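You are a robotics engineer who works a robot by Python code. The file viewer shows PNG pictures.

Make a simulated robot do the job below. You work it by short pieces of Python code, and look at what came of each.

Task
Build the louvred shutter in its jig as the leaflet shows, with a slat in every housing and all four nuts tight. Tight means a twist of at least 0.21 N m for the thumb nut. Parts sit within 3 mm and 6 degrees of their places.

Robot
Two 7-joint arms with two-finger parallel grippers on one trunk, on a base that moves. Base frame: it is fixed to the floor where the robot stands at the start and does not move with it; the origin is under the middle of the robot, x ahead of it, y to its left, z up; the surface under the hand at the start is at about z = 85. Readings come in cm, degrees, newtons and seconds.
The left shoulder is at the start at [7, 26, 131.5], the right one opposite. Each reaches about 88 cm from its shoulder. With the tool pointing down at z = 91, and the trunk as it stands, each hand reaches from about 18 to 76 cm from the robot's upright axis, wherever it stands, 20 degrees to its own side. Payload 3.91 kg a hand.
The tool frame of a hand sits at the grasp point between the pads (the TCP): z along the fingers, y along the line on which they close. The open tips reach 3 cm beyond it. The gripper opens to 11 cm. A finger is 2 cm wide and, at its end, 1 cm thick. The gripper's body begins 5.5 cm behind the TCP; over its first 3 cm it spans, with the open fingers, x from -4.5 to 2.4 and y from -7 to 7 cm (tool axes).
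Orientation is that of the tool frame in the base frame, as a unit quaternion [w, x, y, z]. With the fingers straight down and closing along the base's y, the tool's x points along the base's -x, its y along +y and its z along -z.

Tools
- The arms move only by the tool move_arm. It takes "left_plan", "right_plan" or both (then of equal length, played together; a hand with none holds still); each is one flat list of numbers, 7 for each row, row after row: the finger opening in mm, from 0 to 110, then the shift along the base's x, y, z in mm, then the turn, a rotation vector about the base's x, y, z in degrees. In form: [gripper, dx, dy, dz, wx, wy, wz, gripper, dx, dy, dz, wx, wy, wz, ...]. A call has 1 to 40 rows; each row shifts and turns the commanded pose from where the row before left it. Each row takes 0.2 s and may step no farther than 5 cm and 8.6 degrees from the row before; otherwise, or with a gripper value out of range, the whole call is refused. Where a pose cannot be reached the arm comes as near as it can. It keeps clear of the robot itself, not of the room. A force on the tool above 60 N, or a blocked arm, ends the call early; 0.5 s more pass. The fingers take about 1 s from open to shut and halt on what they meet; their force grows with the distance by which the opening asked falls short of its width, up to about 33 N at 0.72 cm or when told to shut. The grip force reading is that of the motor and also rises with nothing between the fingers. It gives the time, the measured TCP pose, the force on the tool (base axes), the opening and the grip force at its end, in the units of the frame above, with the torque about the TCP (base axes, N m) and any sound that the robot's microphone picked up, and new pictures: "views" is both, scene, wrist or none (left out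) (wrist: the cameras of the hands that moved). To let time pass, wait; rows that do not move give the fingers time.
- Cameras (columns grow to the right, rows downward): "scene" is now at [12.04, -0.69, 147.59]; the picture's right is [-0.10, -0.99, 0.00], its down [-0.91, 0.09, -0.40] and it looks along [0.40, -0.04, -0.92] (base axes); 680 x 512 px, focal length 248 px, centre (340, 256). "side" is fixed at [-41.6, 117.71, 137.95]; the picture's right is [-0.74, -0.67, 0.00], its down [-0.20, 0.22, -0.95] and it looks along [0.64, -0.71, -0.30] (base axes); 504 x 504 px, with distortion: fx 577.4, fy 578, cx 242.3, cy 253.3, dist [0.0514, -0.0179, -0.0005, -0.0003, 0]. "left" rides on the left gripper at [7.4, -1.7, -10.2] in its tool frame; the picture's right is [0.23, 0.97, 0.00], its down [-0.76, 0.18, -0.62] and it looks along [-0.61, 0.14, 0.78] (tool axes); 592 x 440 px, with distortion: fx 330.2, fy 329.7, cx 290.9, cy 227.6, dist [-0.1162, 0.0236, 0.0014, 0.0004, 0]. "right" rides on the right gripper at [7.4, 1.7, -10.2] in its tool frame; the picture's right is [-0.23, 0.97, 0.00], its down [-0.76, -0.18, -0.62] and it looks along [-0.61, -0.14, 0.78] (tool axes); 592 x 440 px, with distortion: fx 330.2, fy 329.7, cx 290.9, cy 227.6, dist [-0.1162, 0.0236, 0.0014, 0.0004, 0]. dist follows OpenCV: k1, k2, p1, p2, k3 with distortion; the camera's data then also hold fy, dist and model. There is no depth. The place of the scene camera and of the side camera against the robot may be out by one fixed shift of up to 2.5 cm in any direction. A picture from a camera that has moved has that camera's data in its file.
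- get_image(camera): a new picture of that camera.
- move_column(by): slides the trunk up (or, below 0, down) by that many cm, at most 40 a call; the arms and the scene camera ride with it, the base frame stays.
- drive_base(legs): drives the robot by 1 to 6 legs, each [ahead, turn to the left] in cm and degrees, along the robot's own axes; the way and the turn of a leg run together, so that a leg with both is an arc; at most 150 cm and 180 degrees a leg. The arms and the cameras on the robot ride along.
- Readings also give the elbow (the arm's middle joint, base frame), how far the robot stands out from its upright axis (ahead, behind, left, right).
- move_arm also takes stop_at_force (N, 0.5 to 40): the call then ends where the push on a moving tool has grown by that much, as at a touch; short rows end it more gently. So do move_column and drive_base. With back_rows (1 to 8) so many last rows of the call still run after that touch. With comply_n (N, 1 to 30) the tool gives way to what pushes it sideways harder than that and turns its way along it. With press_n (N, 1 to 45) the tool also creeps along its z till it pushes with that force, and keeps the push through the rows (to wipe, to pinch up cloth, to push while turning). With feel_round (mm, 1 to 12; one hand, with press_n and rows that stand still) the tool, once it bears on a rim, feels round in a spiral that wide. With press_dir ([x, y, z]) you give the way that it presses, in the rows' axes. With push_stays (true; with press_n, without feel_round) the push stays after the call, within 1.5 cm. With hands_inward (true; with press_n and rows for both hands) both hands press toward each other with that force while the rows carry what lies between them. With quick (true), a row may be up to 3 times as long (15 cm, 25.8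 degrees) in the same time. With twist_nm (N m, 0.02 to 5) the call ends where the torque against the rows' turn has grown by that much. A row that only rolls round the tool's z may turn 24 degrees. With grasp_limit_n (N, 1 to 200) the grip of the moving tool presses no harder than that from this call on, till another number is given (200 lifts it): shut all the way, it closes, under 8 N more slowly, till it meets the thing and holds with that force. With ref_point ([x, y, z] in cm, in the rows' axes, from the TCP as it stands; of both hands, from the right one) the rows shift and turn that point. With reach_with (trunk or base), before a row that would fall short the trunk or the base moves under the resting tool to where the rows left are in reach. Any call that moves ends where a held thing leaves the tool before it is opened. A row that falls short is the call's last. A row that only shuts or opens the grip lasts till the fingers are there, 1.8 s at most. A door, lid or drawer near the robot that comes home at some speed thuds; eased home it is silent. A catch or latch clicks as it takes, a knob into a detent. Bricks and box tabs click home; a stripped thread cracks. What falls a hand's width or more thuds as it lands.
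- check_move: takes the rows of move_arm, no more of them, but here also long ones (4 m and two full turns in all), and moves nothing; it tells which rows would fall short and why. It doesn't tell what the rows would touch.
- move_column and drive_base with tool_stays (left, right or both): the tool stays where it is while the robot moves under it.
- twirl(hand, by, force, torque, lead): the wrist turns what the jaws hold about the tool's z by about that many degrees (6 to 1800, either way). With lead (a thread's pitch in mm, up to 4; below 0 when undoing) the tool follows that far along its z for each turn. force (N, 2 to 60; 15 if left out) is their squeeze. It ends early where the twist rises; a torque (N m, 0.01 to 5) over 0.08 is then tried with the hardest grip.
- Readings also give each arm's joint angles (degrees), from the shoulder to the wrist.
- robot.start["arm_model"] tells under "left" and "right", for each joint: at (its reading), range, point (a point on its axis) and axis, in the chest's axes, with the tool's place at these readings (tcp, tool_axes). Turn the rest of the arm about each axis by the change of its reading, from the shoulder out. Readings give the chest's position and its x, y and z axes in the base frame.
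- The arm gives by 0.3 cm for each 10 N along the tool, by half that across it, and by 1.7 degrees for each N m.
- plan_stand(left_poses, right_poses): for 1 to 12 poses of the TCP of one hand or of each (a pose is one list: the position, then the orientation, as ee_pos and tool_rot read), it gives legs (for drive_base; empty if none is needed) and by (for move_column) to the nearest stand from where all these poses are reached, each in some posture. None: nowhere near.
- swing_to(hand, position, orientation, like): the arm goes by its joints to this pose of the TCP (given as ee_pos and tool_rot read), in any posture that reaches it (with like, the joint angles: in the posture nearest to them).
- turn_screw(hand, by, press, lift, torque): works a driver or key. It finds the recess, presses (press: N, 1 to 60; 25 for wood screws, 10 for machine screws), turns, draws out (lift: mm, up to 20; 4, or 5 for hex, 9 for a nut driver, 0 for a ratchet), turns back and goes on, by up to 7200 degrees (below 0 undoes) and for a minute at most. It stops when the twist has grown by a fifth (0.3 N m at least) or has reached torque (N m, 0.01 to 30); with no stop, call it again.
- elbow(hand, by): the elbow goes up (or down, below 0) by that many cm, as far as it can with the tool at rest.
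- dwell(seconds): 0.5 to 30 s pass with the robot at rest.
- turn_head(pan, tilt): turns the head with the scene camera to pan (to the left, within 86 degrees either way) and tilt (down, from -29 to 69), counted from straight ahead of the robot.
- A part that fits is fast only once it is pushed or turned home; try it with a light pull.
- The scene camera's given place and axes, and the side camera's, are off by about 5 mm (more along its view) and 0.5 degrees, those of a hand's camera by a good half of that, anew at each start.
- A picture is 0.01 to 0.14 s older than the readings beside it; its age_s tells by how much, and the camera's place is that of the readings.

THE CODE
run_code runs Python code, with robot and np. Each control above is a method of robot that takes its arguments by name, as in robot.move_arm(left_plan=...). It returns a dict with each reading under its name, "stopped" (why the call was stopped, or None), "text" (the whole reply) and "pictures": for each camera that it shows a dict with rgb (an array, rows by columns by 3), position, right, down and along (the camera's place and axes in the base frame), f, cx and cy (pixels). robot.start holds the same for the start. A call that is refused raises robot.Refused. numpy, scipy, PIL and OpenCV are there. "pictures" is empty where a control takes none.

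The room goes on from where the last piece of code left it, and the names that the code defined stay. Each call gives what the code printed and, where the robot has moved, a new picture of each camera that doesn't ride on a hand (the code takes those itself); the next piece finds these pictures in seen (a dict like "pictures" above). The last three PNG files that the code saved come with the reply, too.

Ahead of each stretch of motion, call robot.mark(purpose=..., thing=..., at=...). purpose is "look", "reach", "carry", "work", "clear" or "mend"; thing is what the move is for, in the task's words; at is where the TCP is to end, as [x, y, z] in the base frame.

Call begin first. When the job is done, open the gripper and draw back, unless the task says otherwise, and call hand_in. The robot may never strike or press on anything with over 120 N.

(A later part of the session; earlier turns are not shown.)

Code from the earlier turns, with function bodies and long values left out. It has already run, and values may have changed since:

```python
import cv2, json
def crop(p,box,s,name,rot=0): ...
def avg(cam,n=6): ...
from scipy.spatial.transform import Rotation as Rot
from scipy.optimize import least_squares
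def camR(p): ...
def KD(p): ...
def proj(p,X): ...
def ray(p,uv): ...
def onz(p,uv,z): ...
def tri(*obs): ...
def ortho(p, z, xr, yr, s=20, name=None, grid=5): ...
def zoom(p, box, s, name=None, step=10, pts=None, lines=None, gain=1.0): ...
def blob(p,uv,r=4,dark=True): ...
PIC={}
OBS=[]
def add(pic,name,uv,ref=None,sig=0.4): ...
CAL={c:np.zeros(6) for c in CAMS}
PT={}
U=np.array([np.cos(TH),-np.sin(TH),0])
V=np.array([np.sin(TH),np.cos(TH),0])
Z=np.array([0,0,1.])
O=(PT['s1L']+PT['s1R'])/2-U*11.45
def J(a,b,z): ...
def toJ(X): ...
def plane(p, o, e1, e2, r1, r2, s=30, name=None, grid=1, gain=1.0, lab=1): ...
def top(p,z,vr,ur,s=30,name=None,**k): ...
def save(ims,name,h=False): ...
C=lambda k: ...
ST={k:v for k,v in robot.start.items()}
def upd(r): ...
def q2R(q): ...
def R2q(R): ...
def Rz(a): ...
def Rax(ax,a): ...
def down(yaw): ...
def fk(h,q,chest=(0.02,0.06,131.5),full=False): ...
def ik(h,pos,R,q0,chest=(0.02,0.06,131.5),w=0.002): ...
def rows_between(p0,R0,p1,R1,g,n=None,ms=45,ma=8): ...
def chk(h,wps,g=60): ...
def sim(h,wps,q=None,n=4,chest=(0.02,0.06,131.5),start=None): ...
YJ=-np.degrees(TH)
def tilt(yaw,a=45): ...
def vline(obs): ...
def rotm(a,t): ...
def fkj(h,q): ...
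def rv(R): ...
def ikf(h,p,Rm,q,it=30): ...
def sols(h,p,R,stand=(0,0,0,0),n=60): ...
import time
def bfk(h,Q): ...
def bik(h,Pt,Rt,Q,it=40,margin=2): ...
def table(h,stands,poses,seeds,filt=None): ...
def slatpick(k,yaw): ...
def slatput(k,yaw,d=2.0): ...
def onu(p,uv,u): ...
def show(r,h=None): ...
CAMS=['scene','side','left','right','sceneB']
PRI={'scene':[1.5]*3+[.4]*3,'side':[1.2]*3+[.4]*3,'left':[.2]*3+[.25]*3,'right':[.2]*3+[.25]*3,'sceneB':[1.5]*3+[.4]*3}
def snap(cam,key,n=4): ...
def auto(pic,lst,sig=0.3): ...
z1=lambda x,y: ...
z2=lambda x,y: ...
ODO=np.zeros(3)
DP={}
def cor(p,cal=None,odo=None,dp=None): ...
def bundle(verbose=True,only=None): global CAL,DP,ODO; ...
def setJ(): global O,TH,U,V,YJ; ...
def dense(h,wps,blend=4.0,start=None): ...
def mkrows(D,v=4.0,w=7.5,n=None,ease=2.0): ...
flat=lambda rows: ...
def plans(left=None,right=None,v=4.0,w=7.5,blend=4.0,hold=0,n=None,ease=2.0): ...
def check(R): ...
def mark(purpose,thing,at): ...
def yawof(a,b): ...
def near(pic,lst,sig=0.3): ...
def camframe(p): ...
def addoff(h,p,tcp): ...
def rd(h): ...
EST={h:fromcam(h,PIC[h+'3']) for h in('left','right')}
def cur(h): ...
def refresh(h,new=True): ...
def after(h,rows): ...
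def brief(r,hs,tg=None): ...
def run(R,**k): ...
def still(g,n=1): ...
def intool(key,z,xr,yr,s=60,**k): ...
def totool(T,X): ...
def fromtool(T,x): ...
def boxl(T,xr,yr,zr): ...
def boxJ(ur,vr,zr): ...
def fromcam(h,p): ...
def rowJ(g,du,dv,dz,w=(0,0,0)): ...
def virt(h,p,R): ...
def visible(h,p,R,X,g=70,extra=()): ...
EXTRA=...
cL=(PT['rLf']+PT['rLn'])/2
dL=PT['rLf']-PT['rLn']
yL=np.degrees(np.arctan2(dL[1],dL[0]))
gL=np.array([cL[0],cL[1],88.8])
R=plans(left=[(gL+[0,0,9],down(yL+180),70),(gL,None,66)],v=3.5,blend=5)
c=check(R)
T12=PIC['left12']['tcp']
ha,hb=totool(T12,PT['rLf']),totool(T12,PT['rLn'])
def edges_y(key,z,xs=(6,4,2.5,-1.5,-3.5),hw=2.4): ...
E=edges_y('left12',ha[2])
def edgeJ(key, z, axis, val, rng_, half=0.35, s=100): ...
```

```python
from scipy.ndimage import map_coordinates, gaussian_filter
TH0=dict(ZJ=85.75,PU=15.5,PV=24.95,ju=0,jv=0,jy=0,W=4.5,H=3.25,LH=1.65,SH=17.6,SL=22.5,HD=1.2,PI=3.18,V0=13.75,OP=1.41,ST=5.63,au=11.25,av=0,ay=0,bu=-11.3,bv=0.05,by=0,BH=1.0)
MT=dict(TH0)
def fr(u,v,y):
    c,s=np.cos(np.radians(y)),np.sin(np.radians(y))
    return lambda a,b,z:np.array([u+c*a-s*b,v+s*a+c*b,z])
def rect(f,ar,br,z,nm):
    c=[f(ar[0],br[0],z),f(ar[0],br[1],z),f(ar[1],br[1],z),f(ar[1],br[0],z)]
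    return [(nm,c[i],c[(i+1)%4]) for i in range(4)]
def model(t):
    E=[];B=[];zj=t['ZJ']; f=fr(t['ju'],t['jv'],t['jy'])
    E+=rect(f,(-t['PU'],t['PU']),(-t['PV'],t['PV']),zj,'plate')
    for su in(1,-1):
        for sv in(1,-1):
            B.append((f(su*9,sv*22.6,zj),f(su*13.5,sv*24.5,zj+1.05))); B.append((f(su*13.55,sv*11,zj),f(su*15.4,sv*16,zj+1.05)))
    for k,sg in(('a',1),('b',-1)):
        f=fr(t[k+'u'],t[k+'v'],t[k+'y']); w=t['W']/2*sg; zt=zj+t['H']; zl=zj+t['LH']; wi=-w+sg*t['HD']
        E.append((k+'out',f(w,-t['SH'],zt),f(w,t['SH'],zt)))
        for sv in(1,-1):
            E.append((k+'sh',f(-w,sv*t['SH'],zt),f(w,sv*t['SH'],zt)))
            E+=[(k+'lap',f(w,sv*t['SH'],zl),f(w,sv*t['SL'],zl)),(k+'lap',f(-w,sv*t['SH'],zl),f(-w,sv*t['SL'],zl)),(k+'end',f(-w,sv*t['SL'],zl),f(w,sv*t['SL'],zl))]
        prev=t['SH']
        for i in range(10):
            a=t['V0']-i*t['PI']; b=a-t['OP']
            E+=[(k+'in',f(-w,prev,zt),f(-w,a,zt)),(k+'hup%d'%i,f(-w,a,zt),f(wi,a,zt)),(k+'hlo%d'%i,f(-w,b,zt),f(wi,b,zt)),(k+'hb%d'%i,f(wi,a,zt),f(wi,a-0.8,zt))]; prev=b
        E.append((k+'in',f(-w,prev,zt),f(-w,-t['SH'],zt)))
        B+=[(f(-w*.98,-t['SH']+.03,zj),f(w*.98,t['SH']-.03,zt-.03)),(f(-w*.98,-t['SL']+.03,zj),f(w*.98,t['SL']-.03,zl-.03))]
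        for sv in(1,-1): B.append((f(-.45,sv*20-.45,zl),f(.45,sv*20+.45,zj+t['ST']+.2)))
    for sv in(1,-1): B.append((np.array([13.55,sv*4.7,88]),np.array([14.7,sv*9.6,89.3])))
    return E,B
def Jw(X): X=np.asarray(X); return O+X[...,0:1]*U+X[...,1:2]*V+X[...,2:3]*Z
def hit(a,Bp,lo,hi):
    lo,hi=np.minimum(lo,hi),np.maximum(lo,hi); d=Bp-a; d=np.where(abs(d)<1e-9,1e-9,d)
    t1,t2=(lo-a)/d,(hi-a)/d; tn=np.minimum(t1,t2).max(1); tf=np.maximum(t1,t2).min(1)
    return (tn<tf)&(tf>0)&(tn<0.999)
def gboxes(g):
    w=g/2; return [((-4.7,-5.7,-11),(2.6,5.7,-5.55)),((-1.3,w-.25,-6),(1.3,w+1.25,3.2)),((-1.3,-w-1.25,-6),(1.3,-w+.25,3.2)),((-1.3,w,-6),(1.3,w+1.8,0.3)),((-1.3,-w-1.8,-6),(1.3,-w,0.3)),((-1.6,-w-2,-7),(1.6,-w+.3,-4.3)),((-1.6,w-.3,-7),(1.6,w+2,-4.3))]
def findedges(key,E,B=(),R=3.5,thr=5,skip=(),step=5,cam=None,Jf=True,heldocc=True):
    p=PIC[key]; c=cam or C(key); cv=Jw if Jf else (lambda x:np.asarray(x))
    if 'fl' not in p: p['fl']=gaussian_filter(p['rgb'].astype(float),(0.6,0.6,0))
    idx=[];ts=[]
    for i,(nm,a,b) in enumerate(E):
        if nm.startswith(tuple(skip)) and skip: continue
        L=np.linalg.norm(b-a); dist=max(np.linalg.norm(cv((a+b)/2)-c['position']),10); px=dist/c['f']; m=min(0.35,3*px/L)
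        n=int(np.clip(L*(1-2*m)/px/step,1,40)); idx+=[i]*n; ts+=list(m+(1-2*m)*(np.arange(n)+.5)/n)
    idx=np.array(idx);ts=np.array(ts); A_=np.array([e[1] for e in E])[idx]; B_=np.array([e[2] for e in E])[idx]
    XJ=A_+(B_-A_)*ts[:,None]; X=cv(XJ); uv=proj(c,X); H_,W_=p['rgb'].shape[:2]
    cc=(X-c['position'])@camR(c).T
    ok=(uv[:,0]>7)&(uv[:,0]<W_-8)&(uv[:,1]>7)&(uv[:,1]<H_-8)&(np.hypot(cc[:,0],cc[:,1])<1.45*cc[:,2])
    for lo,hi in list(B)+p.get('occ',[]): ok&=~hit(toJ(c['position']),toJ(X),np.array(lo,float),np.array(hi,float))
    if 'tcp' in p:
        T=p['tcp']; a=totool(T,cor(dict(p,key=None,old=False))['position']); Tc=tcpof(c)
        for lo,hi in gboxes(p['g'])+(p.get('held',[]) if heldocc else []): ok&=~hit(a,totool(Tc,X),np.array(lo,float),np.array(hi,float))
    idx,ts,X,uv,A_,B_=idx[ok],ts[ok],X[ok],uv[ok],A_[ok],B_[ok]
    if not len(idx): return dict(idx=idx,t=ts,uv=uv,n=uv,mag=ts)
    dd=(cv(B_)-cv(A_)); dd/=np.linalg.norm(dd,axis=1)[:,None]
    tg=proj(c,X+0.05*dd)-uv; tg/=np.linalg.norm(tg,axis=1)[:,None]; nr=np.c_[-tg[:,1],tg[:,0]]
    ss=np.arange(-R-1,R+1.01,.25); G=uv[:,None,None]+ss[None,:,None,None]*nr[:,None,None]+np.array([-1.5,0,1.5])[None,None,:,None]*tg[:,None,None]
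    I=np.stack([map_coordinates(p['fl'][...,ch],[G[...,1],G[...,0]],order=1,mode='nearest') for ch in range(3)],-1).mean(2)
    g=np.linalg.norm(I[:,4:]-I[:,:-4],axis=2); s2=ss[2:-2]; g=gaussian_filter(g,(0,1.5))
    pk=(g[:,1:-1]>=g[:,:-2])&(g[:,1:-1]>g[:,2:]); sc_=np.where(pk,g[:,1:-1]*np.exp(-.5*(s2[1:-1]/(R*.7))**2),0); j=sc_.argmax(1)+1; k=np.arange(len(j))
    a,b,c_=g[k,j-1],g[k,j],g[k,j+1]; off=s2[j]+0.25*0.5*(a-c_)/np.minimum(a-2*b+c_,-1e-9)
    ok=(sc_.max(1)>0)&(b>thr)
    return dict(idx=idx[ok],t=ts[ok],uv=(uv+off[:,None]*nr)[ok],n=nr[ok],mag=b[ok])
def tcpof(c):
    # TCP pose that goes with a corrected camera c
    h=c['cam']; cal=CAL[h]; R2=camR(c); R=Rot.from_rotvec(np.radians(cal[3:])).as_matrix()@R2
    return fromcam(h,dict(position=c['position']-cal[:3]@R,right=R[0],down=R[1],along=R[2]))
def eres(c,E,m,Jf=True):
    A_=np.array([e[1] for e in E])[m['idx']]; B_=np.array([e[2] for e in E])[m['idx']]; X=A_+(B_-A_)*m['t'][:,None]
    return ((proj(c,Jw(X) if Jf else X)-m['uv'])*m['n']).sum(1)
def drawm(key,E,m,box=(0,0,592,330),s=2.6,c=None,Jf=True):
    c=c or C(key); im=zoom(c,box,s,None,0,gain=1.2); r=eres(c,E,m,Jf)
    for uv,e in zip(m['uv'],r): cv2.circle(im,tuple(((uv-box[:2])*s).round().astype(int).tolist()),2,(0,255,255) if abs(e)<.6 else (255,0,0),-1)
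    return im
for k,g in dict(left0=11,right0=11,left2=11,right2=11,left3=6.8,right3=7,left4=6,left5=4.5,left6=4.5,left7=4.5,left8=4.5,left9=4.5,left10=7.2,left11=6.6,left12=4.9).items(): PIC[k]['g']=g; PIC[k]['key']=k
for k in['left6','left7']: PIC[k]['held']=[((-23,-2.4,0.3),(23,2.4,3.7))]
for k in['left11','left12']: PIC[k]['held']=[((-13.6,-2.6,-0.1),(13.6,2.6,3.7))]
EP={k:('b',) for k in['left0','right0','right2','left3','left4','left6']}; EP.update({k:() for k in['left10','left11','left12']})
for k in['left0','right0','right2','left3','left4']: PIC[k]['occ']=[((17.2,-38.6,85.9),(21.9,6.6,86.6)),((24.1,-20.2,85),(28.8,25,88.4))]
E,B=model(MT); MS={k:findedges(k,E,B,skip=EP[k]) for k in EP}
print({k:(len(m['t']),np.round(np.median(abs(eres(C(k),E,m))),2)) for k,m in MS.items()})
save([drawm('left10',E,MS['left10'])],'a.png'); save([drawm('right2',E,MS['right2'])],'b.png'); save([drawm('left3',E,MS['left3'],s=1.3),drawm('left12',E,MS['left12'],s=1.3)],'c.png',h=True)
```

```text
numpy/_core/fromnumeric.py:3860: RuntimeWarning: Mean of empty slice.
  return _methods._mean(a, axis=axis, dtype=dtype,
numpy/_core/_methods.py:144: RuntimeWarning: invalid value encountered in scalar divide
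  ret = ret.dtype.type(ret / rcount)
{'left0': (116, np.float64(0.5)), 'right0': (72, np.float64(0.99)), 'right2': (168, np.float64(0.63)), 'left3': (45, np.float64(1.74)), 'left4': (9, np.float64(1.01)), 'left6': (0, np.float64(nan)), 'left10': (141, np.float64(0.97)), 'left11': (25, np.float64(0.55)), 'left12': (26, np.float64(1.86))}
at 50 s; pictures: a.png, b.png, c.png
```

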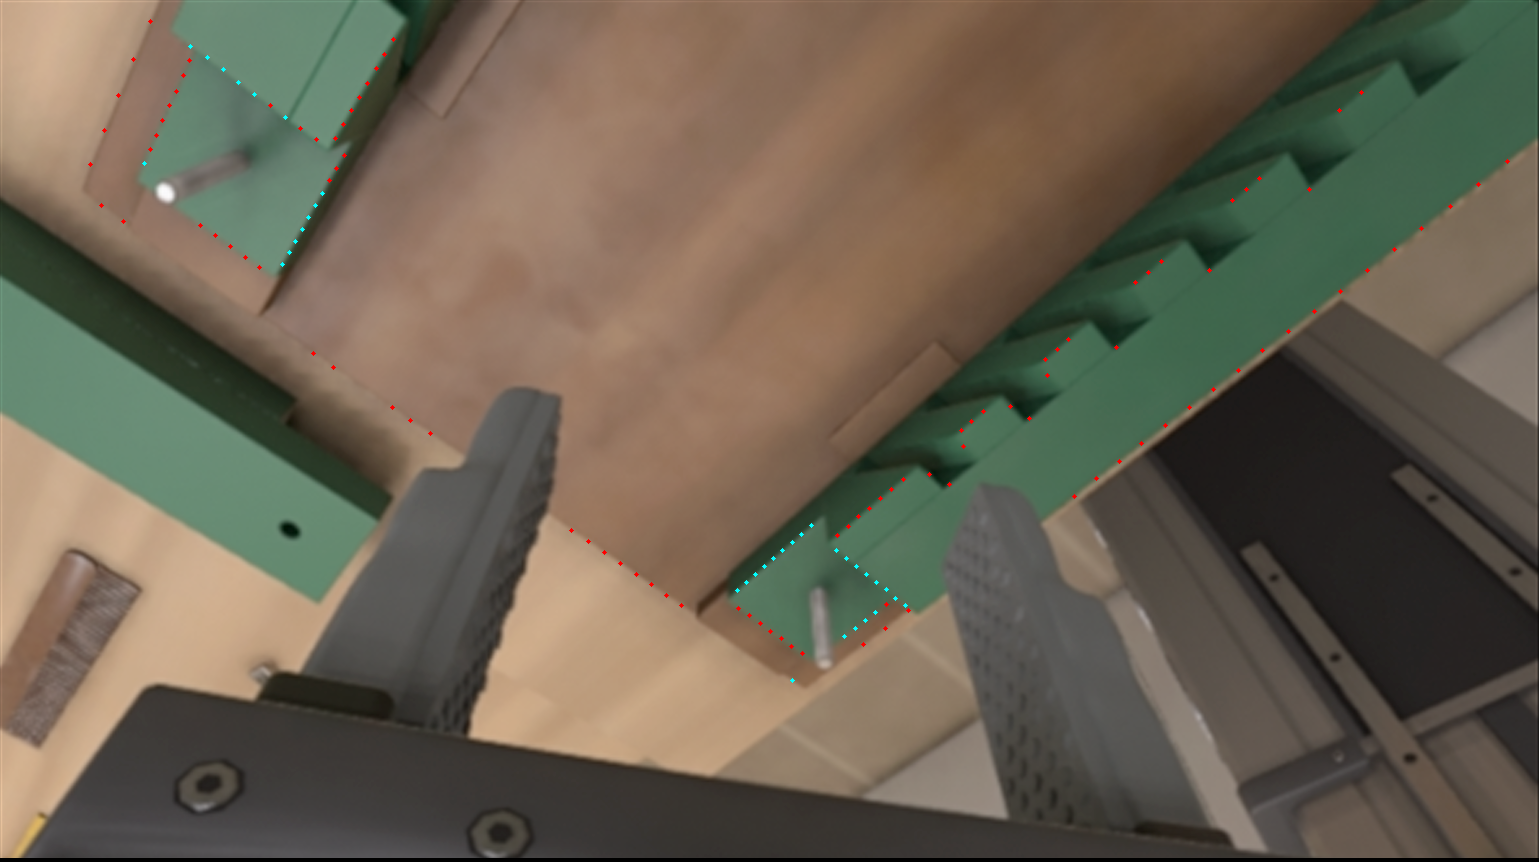

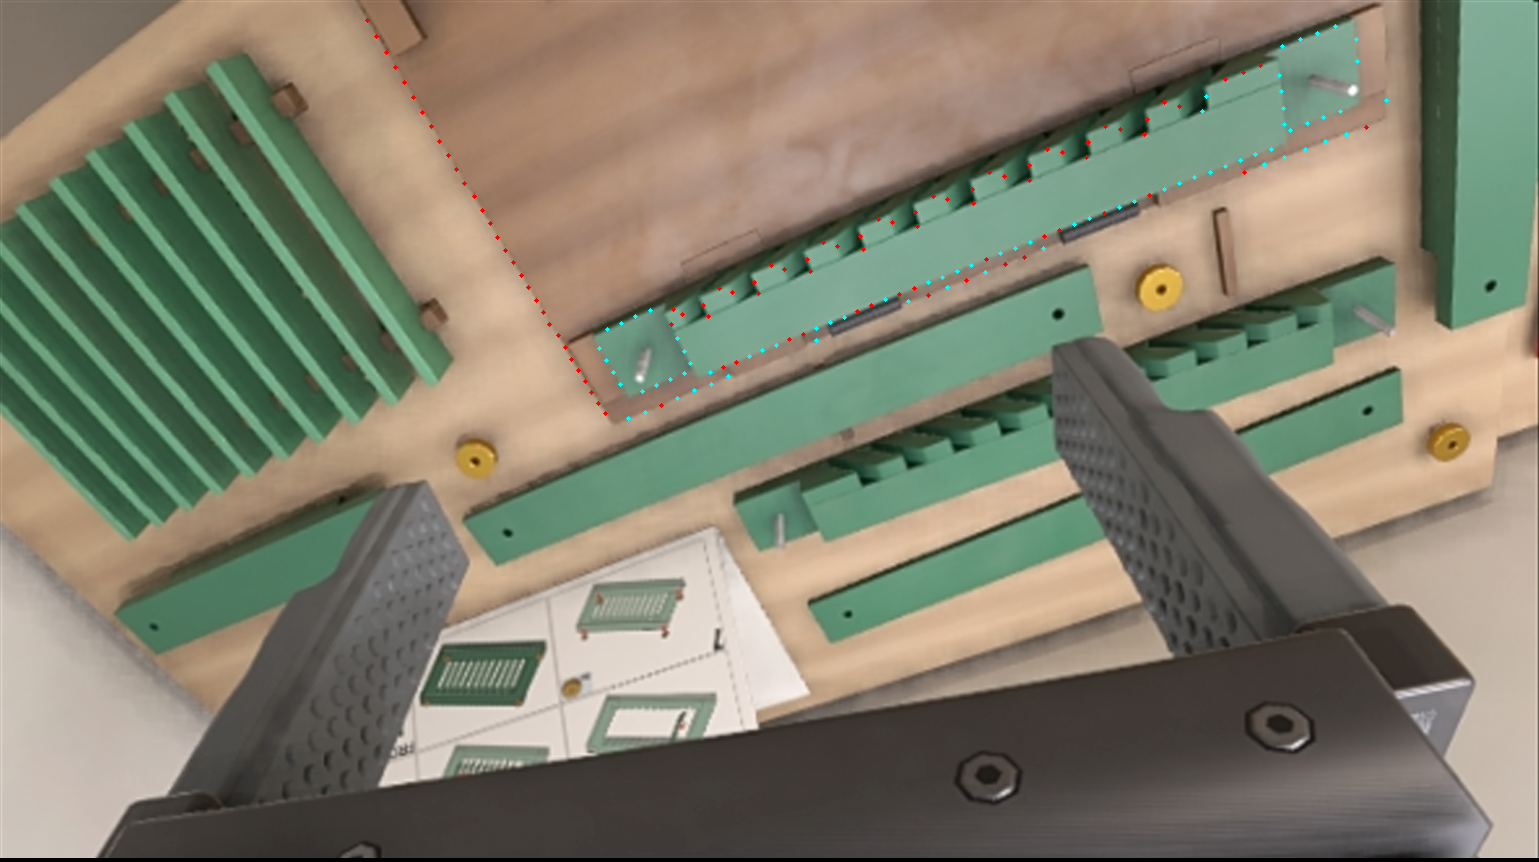

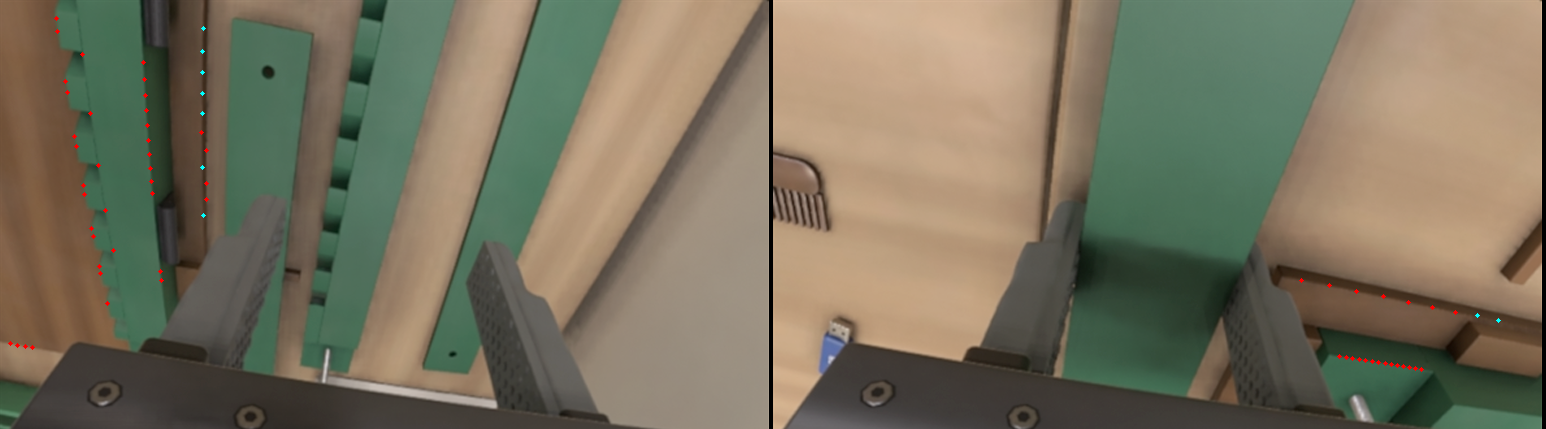

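```python
import warnings; warnings.filterwarnings('ignore')
PSIG=np.array([.06]*3+[.09]*3)
MSIG={k:0.3 for k in TH0}; MSIG.update(W=.03,ju=.15,jv=.15,jy=.15,ay=.2,by=.2,bu=.15,bv=.15,PI=.05)
STUD={'s1L':('a',20),'s1R':('a',-20),'s3L':('b',20),'s3R':('b',-20)}
def stud(n,t=None):
    t=t or MT; k,v=STUD[n]; return Jw(fr(t[k+'u'],t[k+'v'],t[k+'y'])(0,v,t['ZJ']+t['ST']))
def bundle2(verbose=True,only=(),it=2,R=3.0):
    global CAL,ODO,DP,MT,MS
    for k in PIC: PIC[k]['key']=k
    for rep in range(it):
        E,B=model(MT); MS={k:findedges(k,E,B,skip=EP[k],thr=3,R=R if rep==0 else 2.0) for k in EP}; MS={k:m for k,m in MS.items() if len(m['t'])>3}
        names=sorted({o[1] for o in OBS if sum(1 for q in OBS if q[1]==o[1])>1 or o[1] in STUD})
        obs=[o for o in OBS if o[1] in names]
        pics=sorted({o[0] for o in obs}|set(MS)); wp=[k for k in pics if PIC[k]['cam']!='side']
        idx={k:(np.array([names.index(o[1]) for o in obs if o[0]==k]),np.array([o[2] for o in obs if o[0]==k]),np.array([o[3] for o in obs if o[0]==k])[:,None]) for k in pics}
        X0=[PT[n] if n in PT else stud(n) if n in STUD else tri(*[(cor(PIC[o[0]]),o[2]) for o in obs if o[1]==n])[0] for n in names]
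        mk=list(TH0); nc=6*len(CAMS); n2=nc+3+6*len(wp); n3=n2+3*len(names)
        x0=np.concatenate([CAL[c] for c in CAMS]+[ODO]+[DP.get(k,np.zeros(6)) for k in wp]+X0+[[MT[k] for k in mk]])
        def un(x): return {c:x[6*i:6*i+6] for i,c in enumerate(CAMS)},x[nc:nc+3],dict(zip(wp,x[nc+3:n2].reshape(-1,6))),x[n2:n3].reshape(-1,3),dict(zip(mk,x[n3:]))
        cache={}; cm={}; ce={}
        wt={k:1/(0.35*np.sqrt(1+np.bincount(m['idx'])[m['idx']]/3)) for k,m in MS.items()}
        def f(x):
            cal,odo,dp,X,t=un(x); r=[]; tk=x[n3:].tobytes()
            if tk not in cm:
                E=model(t)[0]; A_=np.array([e[1] for e in E]); B_=np.array([e[2] for e in E])
                cm[tk]={k:Jw(A_[m['idx']]+(B_-A_)[m['idx']]*m['t'][:,None]) for k,m in MS.items()}
            for k in pics:
                key=(k,cal[PIC[k]['cam']].tobytes(),odo.tobytes(),dp[k].tobytes() if k in dp else 0)
                if key not in cache: cache[key]=cor(PIC[k],cal,odo,dp)
                if len(idx[k][0]): r.append(((proj(cache[key],X[idx[k][0]])-idx[k][1])/idx[k][2]).ravel())
                if k in MS:
                    if (key,tk) not in ce: ce[key,tk]=((proj(cache[key],cm[tk][k])-MS[k]['uv'])*MS[k]['n']).sum(1)*wt[k]
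                    r.append(ce[key,tk])
            r+=[cal[c]/np.array(PRI[c]) for c in CAMS]+[odo/2]+[dp[k]/(PSIG if 'tcp' in PIC[k] else PSIG*.6) for k in wp]
            Xd=dict(zip(names,X)); r+=[np.atleast_1d(e(Xd)) for e in EXTRA]
            r+=[(Xd[n]-stud(n,t))/0.02 for n in STUD if n in Xd]+[np.array([(t[k]-TH0[k])/MSIG[k] for k in mk])]
            return np.concatenate(r)
        s=least_squares(f,x0,loss='cauchy',f_scale=2,x_scale='jac',max_nfev=12)
        CAL,ODO,dp,X,MT=un(s.x); DP.update(dp); PT.update(dict(zip(names,X)))
    sd=np.sqrt(np.diag(np.linalg.inv(s.jac.T@s.jac)))
    if verbose:
        print('cost',round(s.cost,1),'n',len(s.fun)-len(s.x),'odo',ODO.round(2))
        for i,c in enumerate(CAMS): print(c,CAL[c].round(2),sd[6*i:6*i+6].round(2))
        print({k:DP[k].round(2).tolist() for k in wp})
        print(' '.join(f'{k}={MT[k]:.2f}({sd[n3+i]:.2f})' for i,k in enumerate(mk)))
        E=model(MT)[0]; print({k:(len(m['t']),float(np.round(np.median(abs(eres(C(k),E,m))),2))) for k,m in MS.items()})
        for i,n in enumerate(names):
            e=[(o[0],(proj(cor(PIC[o[0]]),PT[n])-o[2]).round(1).tolist()) for o in obs if o[1]==n]; bad=[t for t in e if np.abs(t[1]).max()>0.8]
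            if n in only or bad or only=='all': print(n,toJ(PT[n]).round(2),sd[n2+3*i:n2+3+3*i].round(2),len(e),bad)
t0=time.time(); bundle2(only='all',it=3,R=3.5); print(time.time()-t0)
E,B=model(MT); save([drawm('left10',E,MS['left10'])],'a.png')
```

```text
cost 68.9 n 836 odo [-0.11 -0.05  0.05]
scene [ 1.7  -1.04  0.14  0.02  0.13 -0.06] [0.19 0.22 0.17 0.17 0.13 0.1 ]
side [ 0.22 -0.77  1.96 -0.16  0.06  0.21] [0.24 0.3  0.19 0.11 0.1  0.09]
left [ 0.01 -0.35 -0.07  0.28 -0.21  0.13] [0.04 0.1  0.12 0.08 0.07 0.06]
right [ 0.16  0.   -0.02 -0.12  0.35  0.26] [0.07 0.12 0.12 0.12 0.09 0.08]
sceneB [ 1.8  -1.19  0.1  -0.08  0.07 -0.12] [0.18 0.26 0.15 0.19 0.12 0.07]
{'left0': [-0.0, 0.0, 0.03, -0.01, 0.0, 0.03], 'left10': [-0.0, -0.02, -0.12, 0.02, -0.04, -0.03], 'left11': [-0.04, 0.02, 0.04, -0.05, 0.02, -0.05], 'left12': [0.03, -0.01, -0.01, -0.01, -0.01, -0.05], 'left2': [-0.0, 0.0, 0.02, -0.04, -0.01, 0.0], 'left3': [0.03, 0.02, -0.04, 0.02, -0.03, 0.06], 'left4': [-0.06, -0.02, 0.02, 0.01, 0.01, 0.01], 'right0': [0.0, -0.0, -0.02, -0.04, -0.02, -0.04], 'right2': [0.01, 0.01, 0.03, 0.07, -0.03, 0.02], 'right3': [0.0, 0.0, -0.01, 0.01, 0.0, 0.02], 'scene0': [0.0, -0.0, 0.0, -0.0, -0.0, 0.0], 'scene2': [-0.0, -0.0, -0.0, 0.0, 0.01, -0.01], 'scene3': [0.0, -0.0, 0.0, -0.01, -0.01, 0.02]}
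ZJ=85.85(0.15) PU=15.48(0.03) PV=25.01(0.02) ju=0.04(0.04) jv=-0.01(0.04) jy=0.03(0.06) W=4.47(0.01) H=3.40(0.02) LH=1.67(0.02) SH=17.46(0.02) SL=22.51(0.03) HD=1.19(0.01) PI=3.20(0.00) V0=13.55(0.02) OP=1.35(0.01) ST=5.51(0.04) au=11.25(0.03) av=-0.02(0.03) ay=0.01(0.06) bu=-11.24(0.05) bv=0.06(0.05) by=-0.19(0.11) BH=1.00(0.30)
{'left0': (122, 0.23), 'right0': (70, 0.23), 'right2': (169, 0.09), 'left3': (69, 0.12), 'left4': (10, 0.12), 'left10': (157, 0.09), 'left11': (27, 0.14), 'left12': (34, 0.14)}
N1 [40.24 29.4  86.4 ] [0.07 0.06 0.16] 6 []
N2 [20.56 10.42 86.39] [0.05 0.04 0.16] 5 []
N3 [ 13.68 -34.78  86.39] [0.07 0.06 0.16] 5 []
N4 [ 21.22 -45.88  86.39] [0.1  0.08 0.17] 2 []
fsL [35.32 23.51 85.76] [0.06 0.04 0.15] 7 []
fsR [ 37.6  -16.43  85.76] [0.06 0.05 0.15] 6 []
jNL [-15.39  24.92  85.72] [0.12 0.12 0.19] 2 []
jNR [-15.38 -25.06  85.67] [0.11 0.13 0.22] 3 []
nsL [19.57  3.99 86.54] [0.04 0.03 0.15] 9 []
nsR [ 19.57 -36.01  86.54] [0.08 0.04 0.17] 4 []
rLf [27.15 29.96 88.31] [0.05 0.05 0.15] 6 []
rLn [ 4.65 29.95 88.31] [0.04 0.05 0.15] 6 []
rRL [ 14.79 -43.89  88.31] [0.07 0.06 0.15] 5 []
rRR [ 14.11 -66.38  88.31] [0.08 0.07 0.15] 7 []
s1L [11.25 19.98 91.36] [0.04 0.03 0.15] 7 []
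s1R [ 11.25 -20.02  91.36] [0.05 0.04 0.15] 4 []
s2L [26.55 22.4  90.32] [0.06 0.05 0.17] 5 []
s2R [ 26.35 -17.6   90.32] [0.1  0.05 0.17] 4 []
s3L [-11.17  20.06  91.36] [0.05 0.05 0.15] 2 []
sl0f [  7.06 -32.54  88.93] [0.11 0.09 0.23] 4 []
sl0n [-13.14 -32.47  88.96] [0.12 0.14 0.23] 3 []
sl9f [  7.13 -60.61  88.73] [0.09 0.1  0.2 ] 5 []
sl9n [-13.04 -60.39  88.9 ] [0.12 0.11 0.19] 4 []
14.808448791503906
at 50 s; pictures: a.png
```

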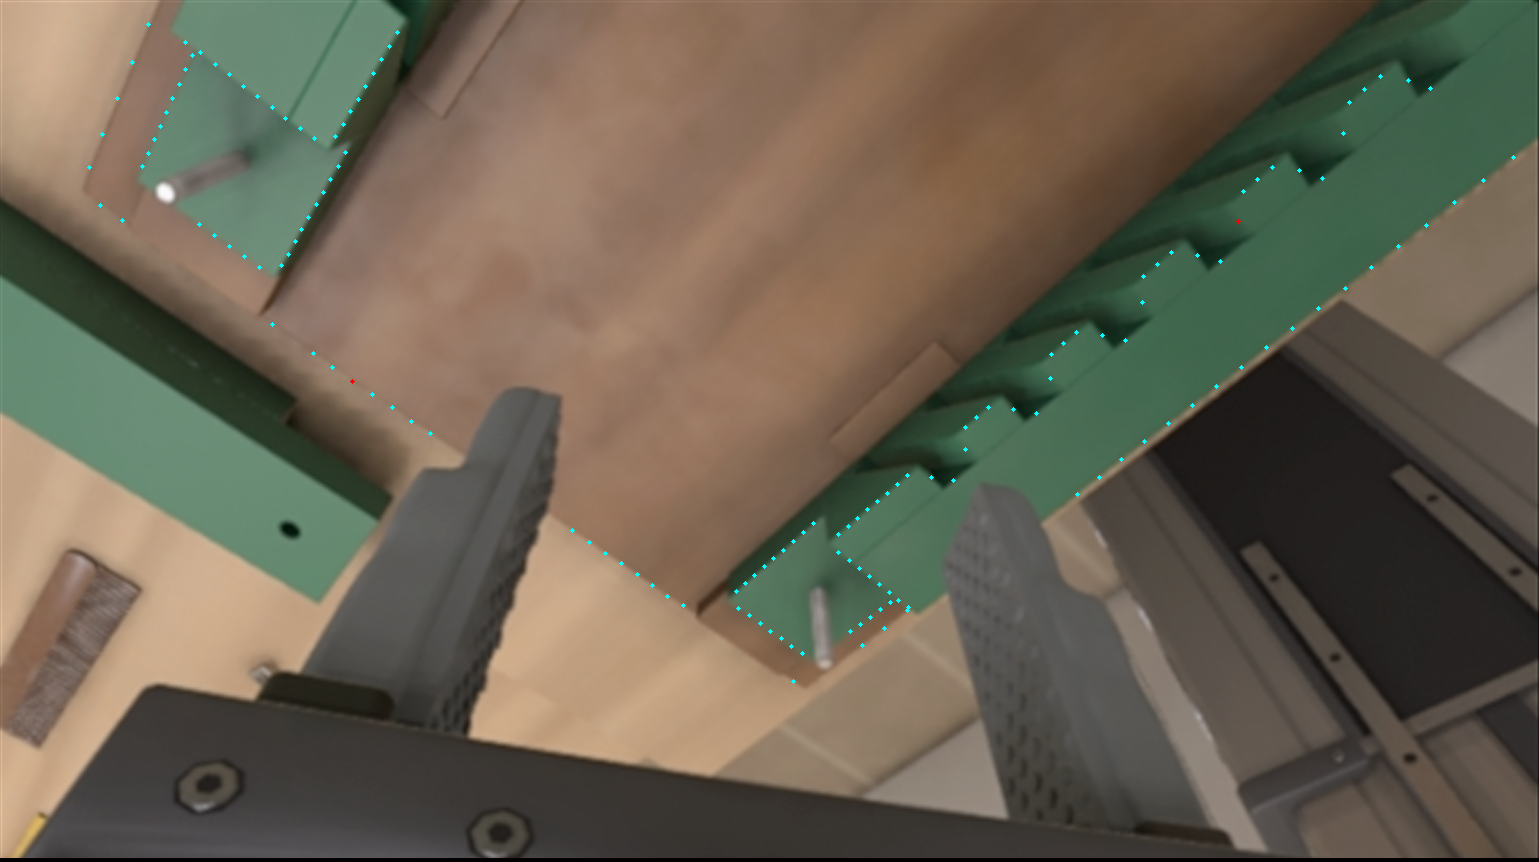

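```python
def locate(key,skip=(),R=3.5,draw=None,extraE=None,it=3):
    PIC[key]['key']=key; E,B=model(MT); E=E+(extraE or []); DP[key]=np.zeros(6)
    pts=[o for o in OBS if o[0]==key and o[1] in PT]
    for rep in range(it):
        m=findedges(key,E,B,skip=skip,thr=3,R=R if rep==0 else max(2,R*.6))
        if len(m['t'])<3: print('no edges'); break
        wt=1/(0.35*np.sqrt(1+np.bincount(m['idx'])[m['idx']]/3))
        def f(x):
            c=cor(PIC[key],dp={key:x}); return np.concatenate([eres(c,E,m)*wt,x/PSIG]+[(proj(c,PT[o[1]])-o[2])/o[3] for o in pts])
        s=least_squares(f,DP[key],loss='cauchy',f_scale=2,x_scale=PSIG); DP[key]=s.x
    T=tcpof(C(key))
    if len(m['t'])>=3:
        sd=np.sqrt(np.diag(np.linalg.inv(s.jac.T@s.jac)))
        print(key,'edges',len(m['t']),'med',np.median(abs(eres(C(key),E,m))).round(2),'dp',DP[key].round(2),'sd',sd.round(2),'TCP J',toJ(T[0]).round(2))
    if draw: save([drawm(key,E,m,s=2.2)],draw)
    return T
def hsnap(h,key,held=None,occ=None,n=4):
    snap(h,key,n); PIC[key]['g']=ST[h+'_gripper_width']; PIC[key]['key']=key
    if held: PIC[key]['held']=held
    if occ: PIC[key]['occ']=occ
T12=tcpof(C('left12')); ha,hb=totool(T12,PT['rLf']),totool(T12,PT['rLn']); print(ha,hb)
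hx=(ha[0]+hb[0])/2; hy=-0.018; hz=(ha[2]+hb[2])/2
HR=np.array([hx,hy,hz])   # rail's top centre in the tool
sL=(stud('s1L')+stud('s3L'))/2; dL=stud('s1L')-stud('s3L'); RpL=down(np.degrees(np.arctan2(dL[1],dL[0]))+180)
seatL=np.array([sL[0],sL[1],MT['ZJ']+MT['H']])-RpL.apply(HR); print(toJ(seatL),np.degrees(np.arctan2(dL[1],dL[0]))-YJ)
p0=cur('left')[0]
R=plans(left=[(p0+[0,0,9.5],None,0),(seatL+[0,0,9.5],RpL),(seatL+[0,0,6.8],RpL)],v=3,blend=[3.5,2.5])
c=check(R)
if 'every row' in c['text']:
    mark('carry','left rail',seatL)
    r=run(R)
    RAILBOX=[((-13.7,-2.6,0.3),(13.7,2.6,4.0))]
    hsnap('left','left13',RAILBOX); T=locate('left13',draw='a.png'); snap('side','side13',5); snap('scene','scene13',5)
```

```text
[11.30801955 -0.14470429  0.45202943] [-11.18751468  -0.10525202   0.51187066]
[-0.02092264 19.99969734 89.72808093] -0.20017052573833105
12 rows: every row is in reach
left J [-0.01 20.1  96.72] yaw 180.01 err [0.01 0.1  0.19] [0.07 0.3  0.21] rd [0.08 0.07 0.08] 
  F_J [ 0.4 -0.4 -2.5] T_J [ 0.   -0.01 -0.03] w 4.87 33.2 q [71.3, 24.2, -127.8, 137.5, -69.6, -44.3, 31.6] el [55.12, 62.46, 129.06]
  t 52.6 chest z 142.41 []
left13 edges 52 med 0.13 dp [ 0.08  0.1   0.01  0.12 -0.18 -0.1 ] sd [0.03 0.03 0.02 0.11 0.14 0.06] TCP J [ 0.06 20.21 96.73]
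at 53 s; pictures: scene, side, a.png
```

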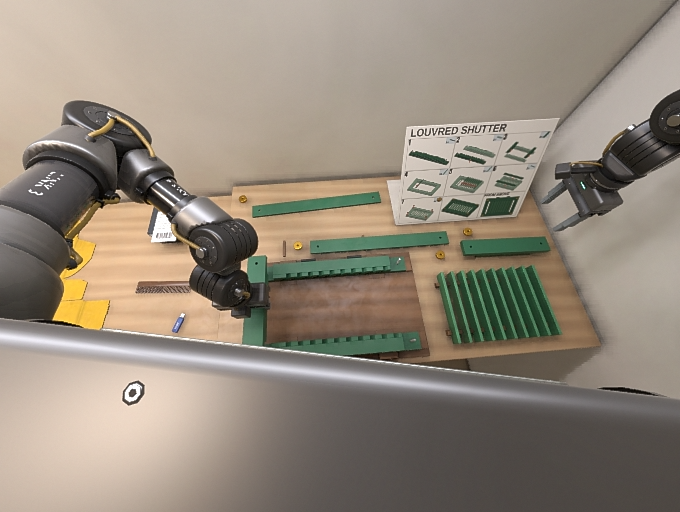

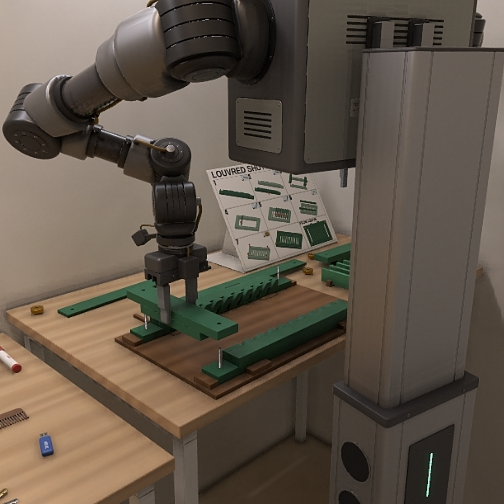

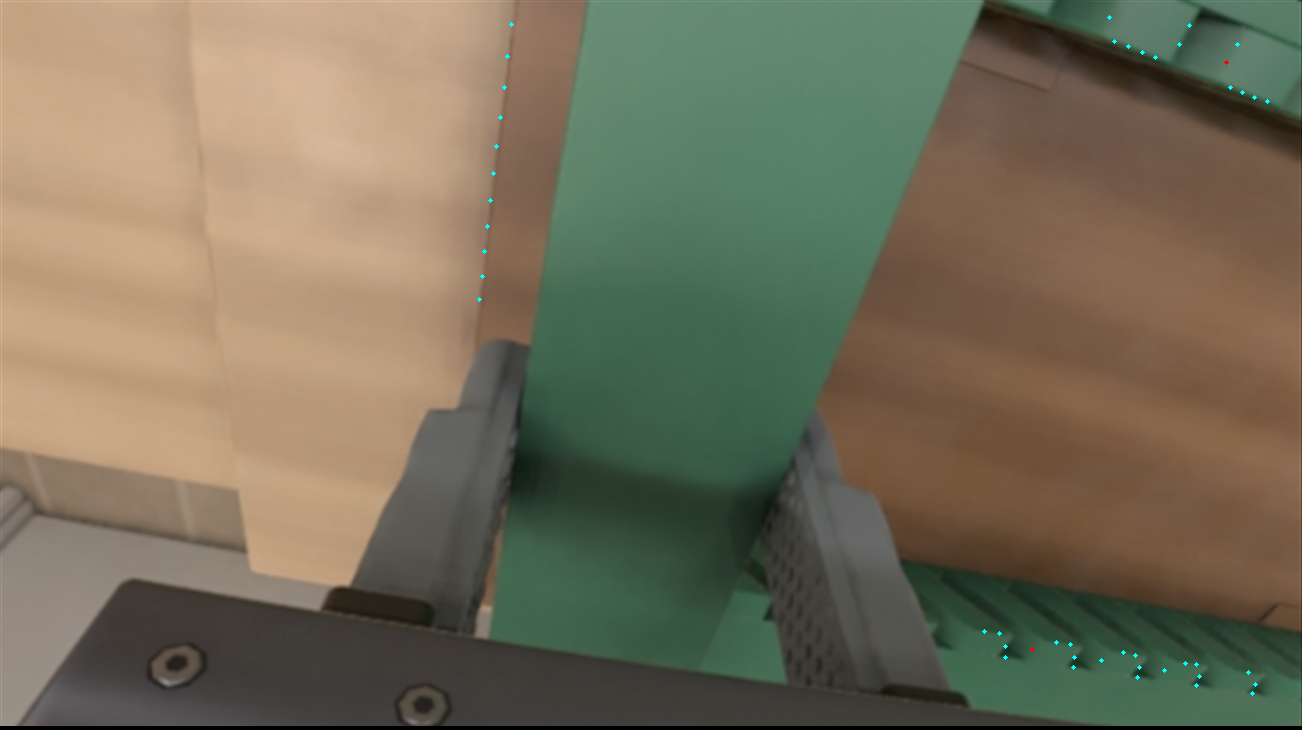

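```python
HA=[fromtool(T,HR+[s*11.25,0,0]) for s in(1,-1)]
for k in['side13','scene13']:
    for X in HA:
        u=proj(C(k),X); print(k,u.round(1),np.round(np.array(blob(PIC[k],u,2))-u,2))
print(edges_y('left13',hz,xs=(6,4,2.5)).mean(0))
EST['left']=T
R=plans(left=[(seatL+[0,0,4.5],RpL,0),(seatL+[0,0,-0.25],RpL,0)],v=0.5,w=1,blend=0.3,ease=0); print(len(R['left']))
r=run(R,stop_at_force=5)
```

```text
side13 [142.6 289.1] [0.41 0.66]
side13 [218.2 322.2] [0.29 0.78]
scene13 [255.7 262.5] [0.32 0.38]
scene13 [250.7 351.4] [-0.24 -1.61]
[-0.1058934  -0.11440107 -0.11741294]
15
left J [-0.08 19.76 93.61] yaw 180.07 err [-0.06 -0.24  4.13] [-0.45 -0.28  0.27] rd [ 0.    0.18 -0.01] 
  F_J [-0.6 -0.3 -1.9] T_J [-0.01 -0.01  0.01] w 4.87 32.6 q [66.9, 25.9, -127.8, 131.6, -64.7, -47.1, 22.8] el [54.19, 63.55, 126.85]
  t 54.8 chest z 142.42 ["stopped in row 9 (left hand): the force on the tool changed by as much as was asked; the commanded pose now lies on the row's line, as far along as the tool got"]
at 55 s; pictures: scene, side
```

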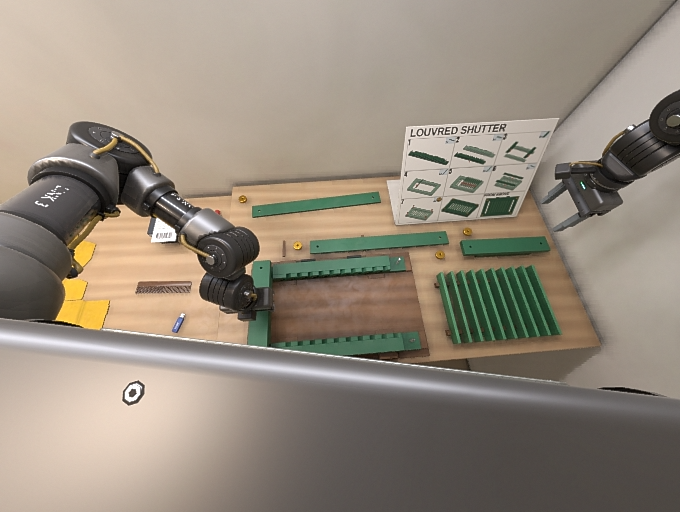

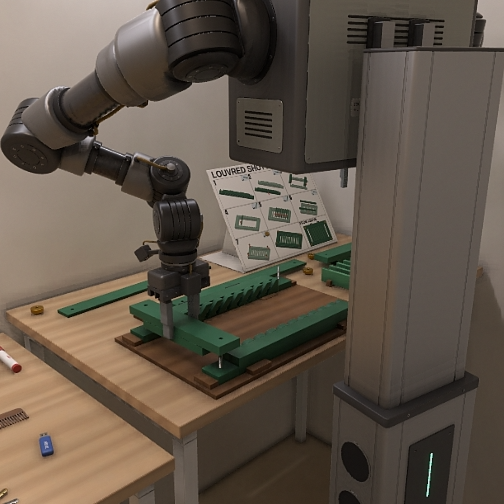

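```python
def edges_y(key,z,xs=(6,4,2.5),hw=2.4):
    p,R=tcpof(C(key)); M=R.as_matrix(); out=[]
    for sgn in(1,-1):
        row=[]
        for x in xs:
            im=plane(C(key),p+M[:,2]*z,M[:,0],M[:,1],(x-.4,x+.4),(sgn*hw-.4,sgn*hw+.4),100,grid=0).astype(float).mean(1)
            g=np.linalg.norm(np.gradient(im,axis=0),axis=1); i=g.argmax(); w=np.clip(g-0.5*g[i],0,None); w[abs(np.arange(len(g))-i)>8]=0
            row.append(sgn*hw-.4+(w@np.arange(len(g)))/w.sum()/100)
        out.append(row)
    return np.array(out)
hsnap('left','left14',RAILBOX); T=locate('left14',draw='a.png'); snap('side','side14',5); snap('scene','scene14',5)
for k in['left12','left13','left14']: print(edges_y(k,hz).round(3).tolist())
HA=[fromtool(T,HR+[s*11.25,0,1.7]) for s in(1,-1)]; print([toJ(x).round(2) for x in HA],toJ(stud('s1L')).round(2),toJ(stud('s3L')).round(2))
HA=[fromtool(T,HR+[s*11.25,0,0]) for s in(1,-1)]
for k in['side14','scene14']:
    for X in HA:
        u=proj(C(k),X); print(k,u.round(1),np.round(np.array(blob(PIC[k],u,2))-u,2))
```

```text
left14 edges 29 med 0.11 dp [ 0.05  0.13 -0.04  0.08 -0.03 -0.06] sd [0.02 0.02 0.02 0.08 0.08 0.07] TCP J [-0.04 19.89 93.57]
[[2.412, 2.407, 2.4], [-2.428, -2.436, -2.437]]
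[[2.396, 2.396, 2.396], [-2.43, -2.438, -2.437]]
[[2.34, 2.362, 2.372], [-2.411, -2.42, -2.431]]
[array([11.29, 19.9 , 91.45]), array([-11.21,  19.9 ,  91.32])] [11.25 19.98 91.36] [-11.17  20.06  91.36]
side14 [144.9 303.1] [0.28 1.68]
side14 [220.3 338.9] [-0.01 -1.  ]
scene14 [260.  266.7] [0.52 0.75]
scene14 [256.3 352.1] [-0.79 -0.94]
at 55 s; pictures: a.png
```

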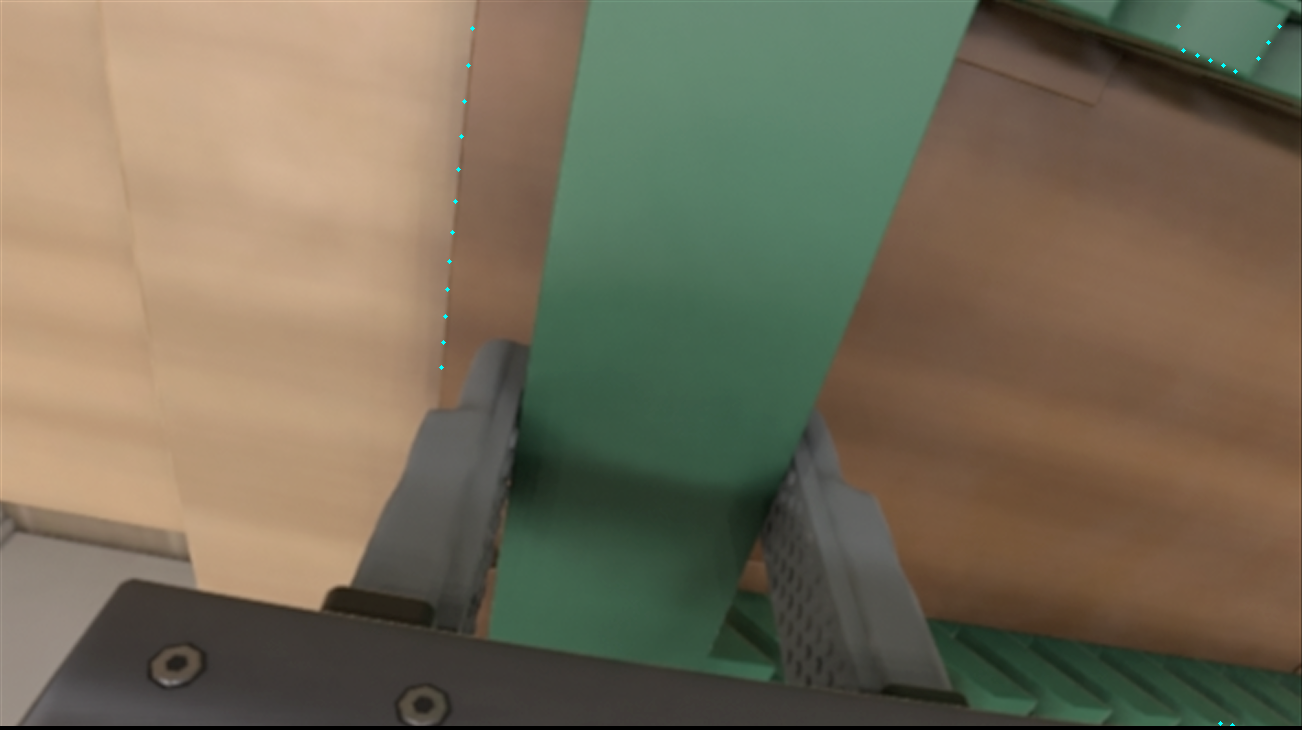

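```python
rows=[rowJ(0,0.02,0.1,0,(0,0,-0.25)),rowJ(0,0,0,-0.1),rowJ(0,0,0,-0.25)]+[rowJ(0,0,0,-0.47)]*8
r=run({'left':rows},stop_at_force=7)
```

```text
left J [-0.01 19.87 90.86] yaw 179.52 err [0.05 0.01 1.36] [ 0.34  0.44 -0.3 ] rd [-0.1   0.25 -0.06] 
  F_J [ 0.3  0.4 -1. ] T_J [0.02 0.08 0.02] w 4.87 33.1 q [61.7, 29.0, -123.8, 126.5, -63.2, -47.6, 13.7] el [52.32, 66.19, 124.56]
  t 57.5 chest z 142.19 ["stopped in row 11 (left hand): the force on the tool changed by as much as was asked; the commanded pose now lies on the row's line, as far along as the tool got"]
at 57 s; pictures: scene, side
```

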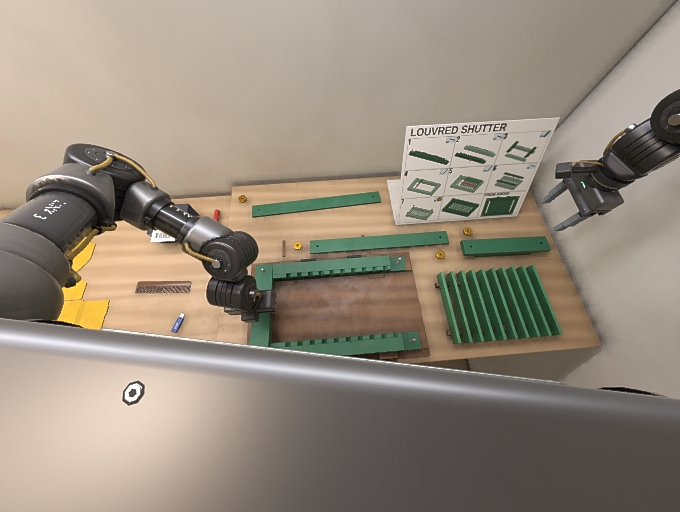

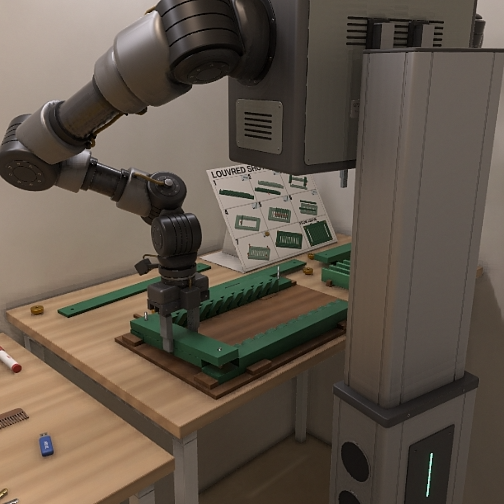

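```python
hsnap('left','left15',RAILBOX); T=locate('left15',draw='a.png'); snap('side','side15',5); snap('scene','scene15',5)
print(edges_y('left15',hz).round(3).tolist())
L=boxl(T,(hx-13.5,hx+13.5),(hy-2.42,hy+2.42),(hz,hz+1.7))+boxl(T,(hx-8.95,hx+8.95),(hy-2.42,hy+2.42),(hz+1.7,hz+3.4))
save([zoom(C('side15'),(115,290,265,395),9,None,10,lines=L,gain=1.5)],'b.png');save([zoom(C('side15'),(115,290,265,395),9,None,10,gain=1.8)],'c.png')
```

```text
left15 edges 20 med 0.18 dp [ 0.04  0.17 -0.03 -0.04  0.06  0.02] sd [0.01 0.01 0.02 0.07 0.08 0.07] TCP J [ 0.02 20.04 90.82]
[[2.25, 2.306, 2.34], [-2.378, -2.4, -2.416]]
at 57 s; pictures: a.png, b.png, c.png
```

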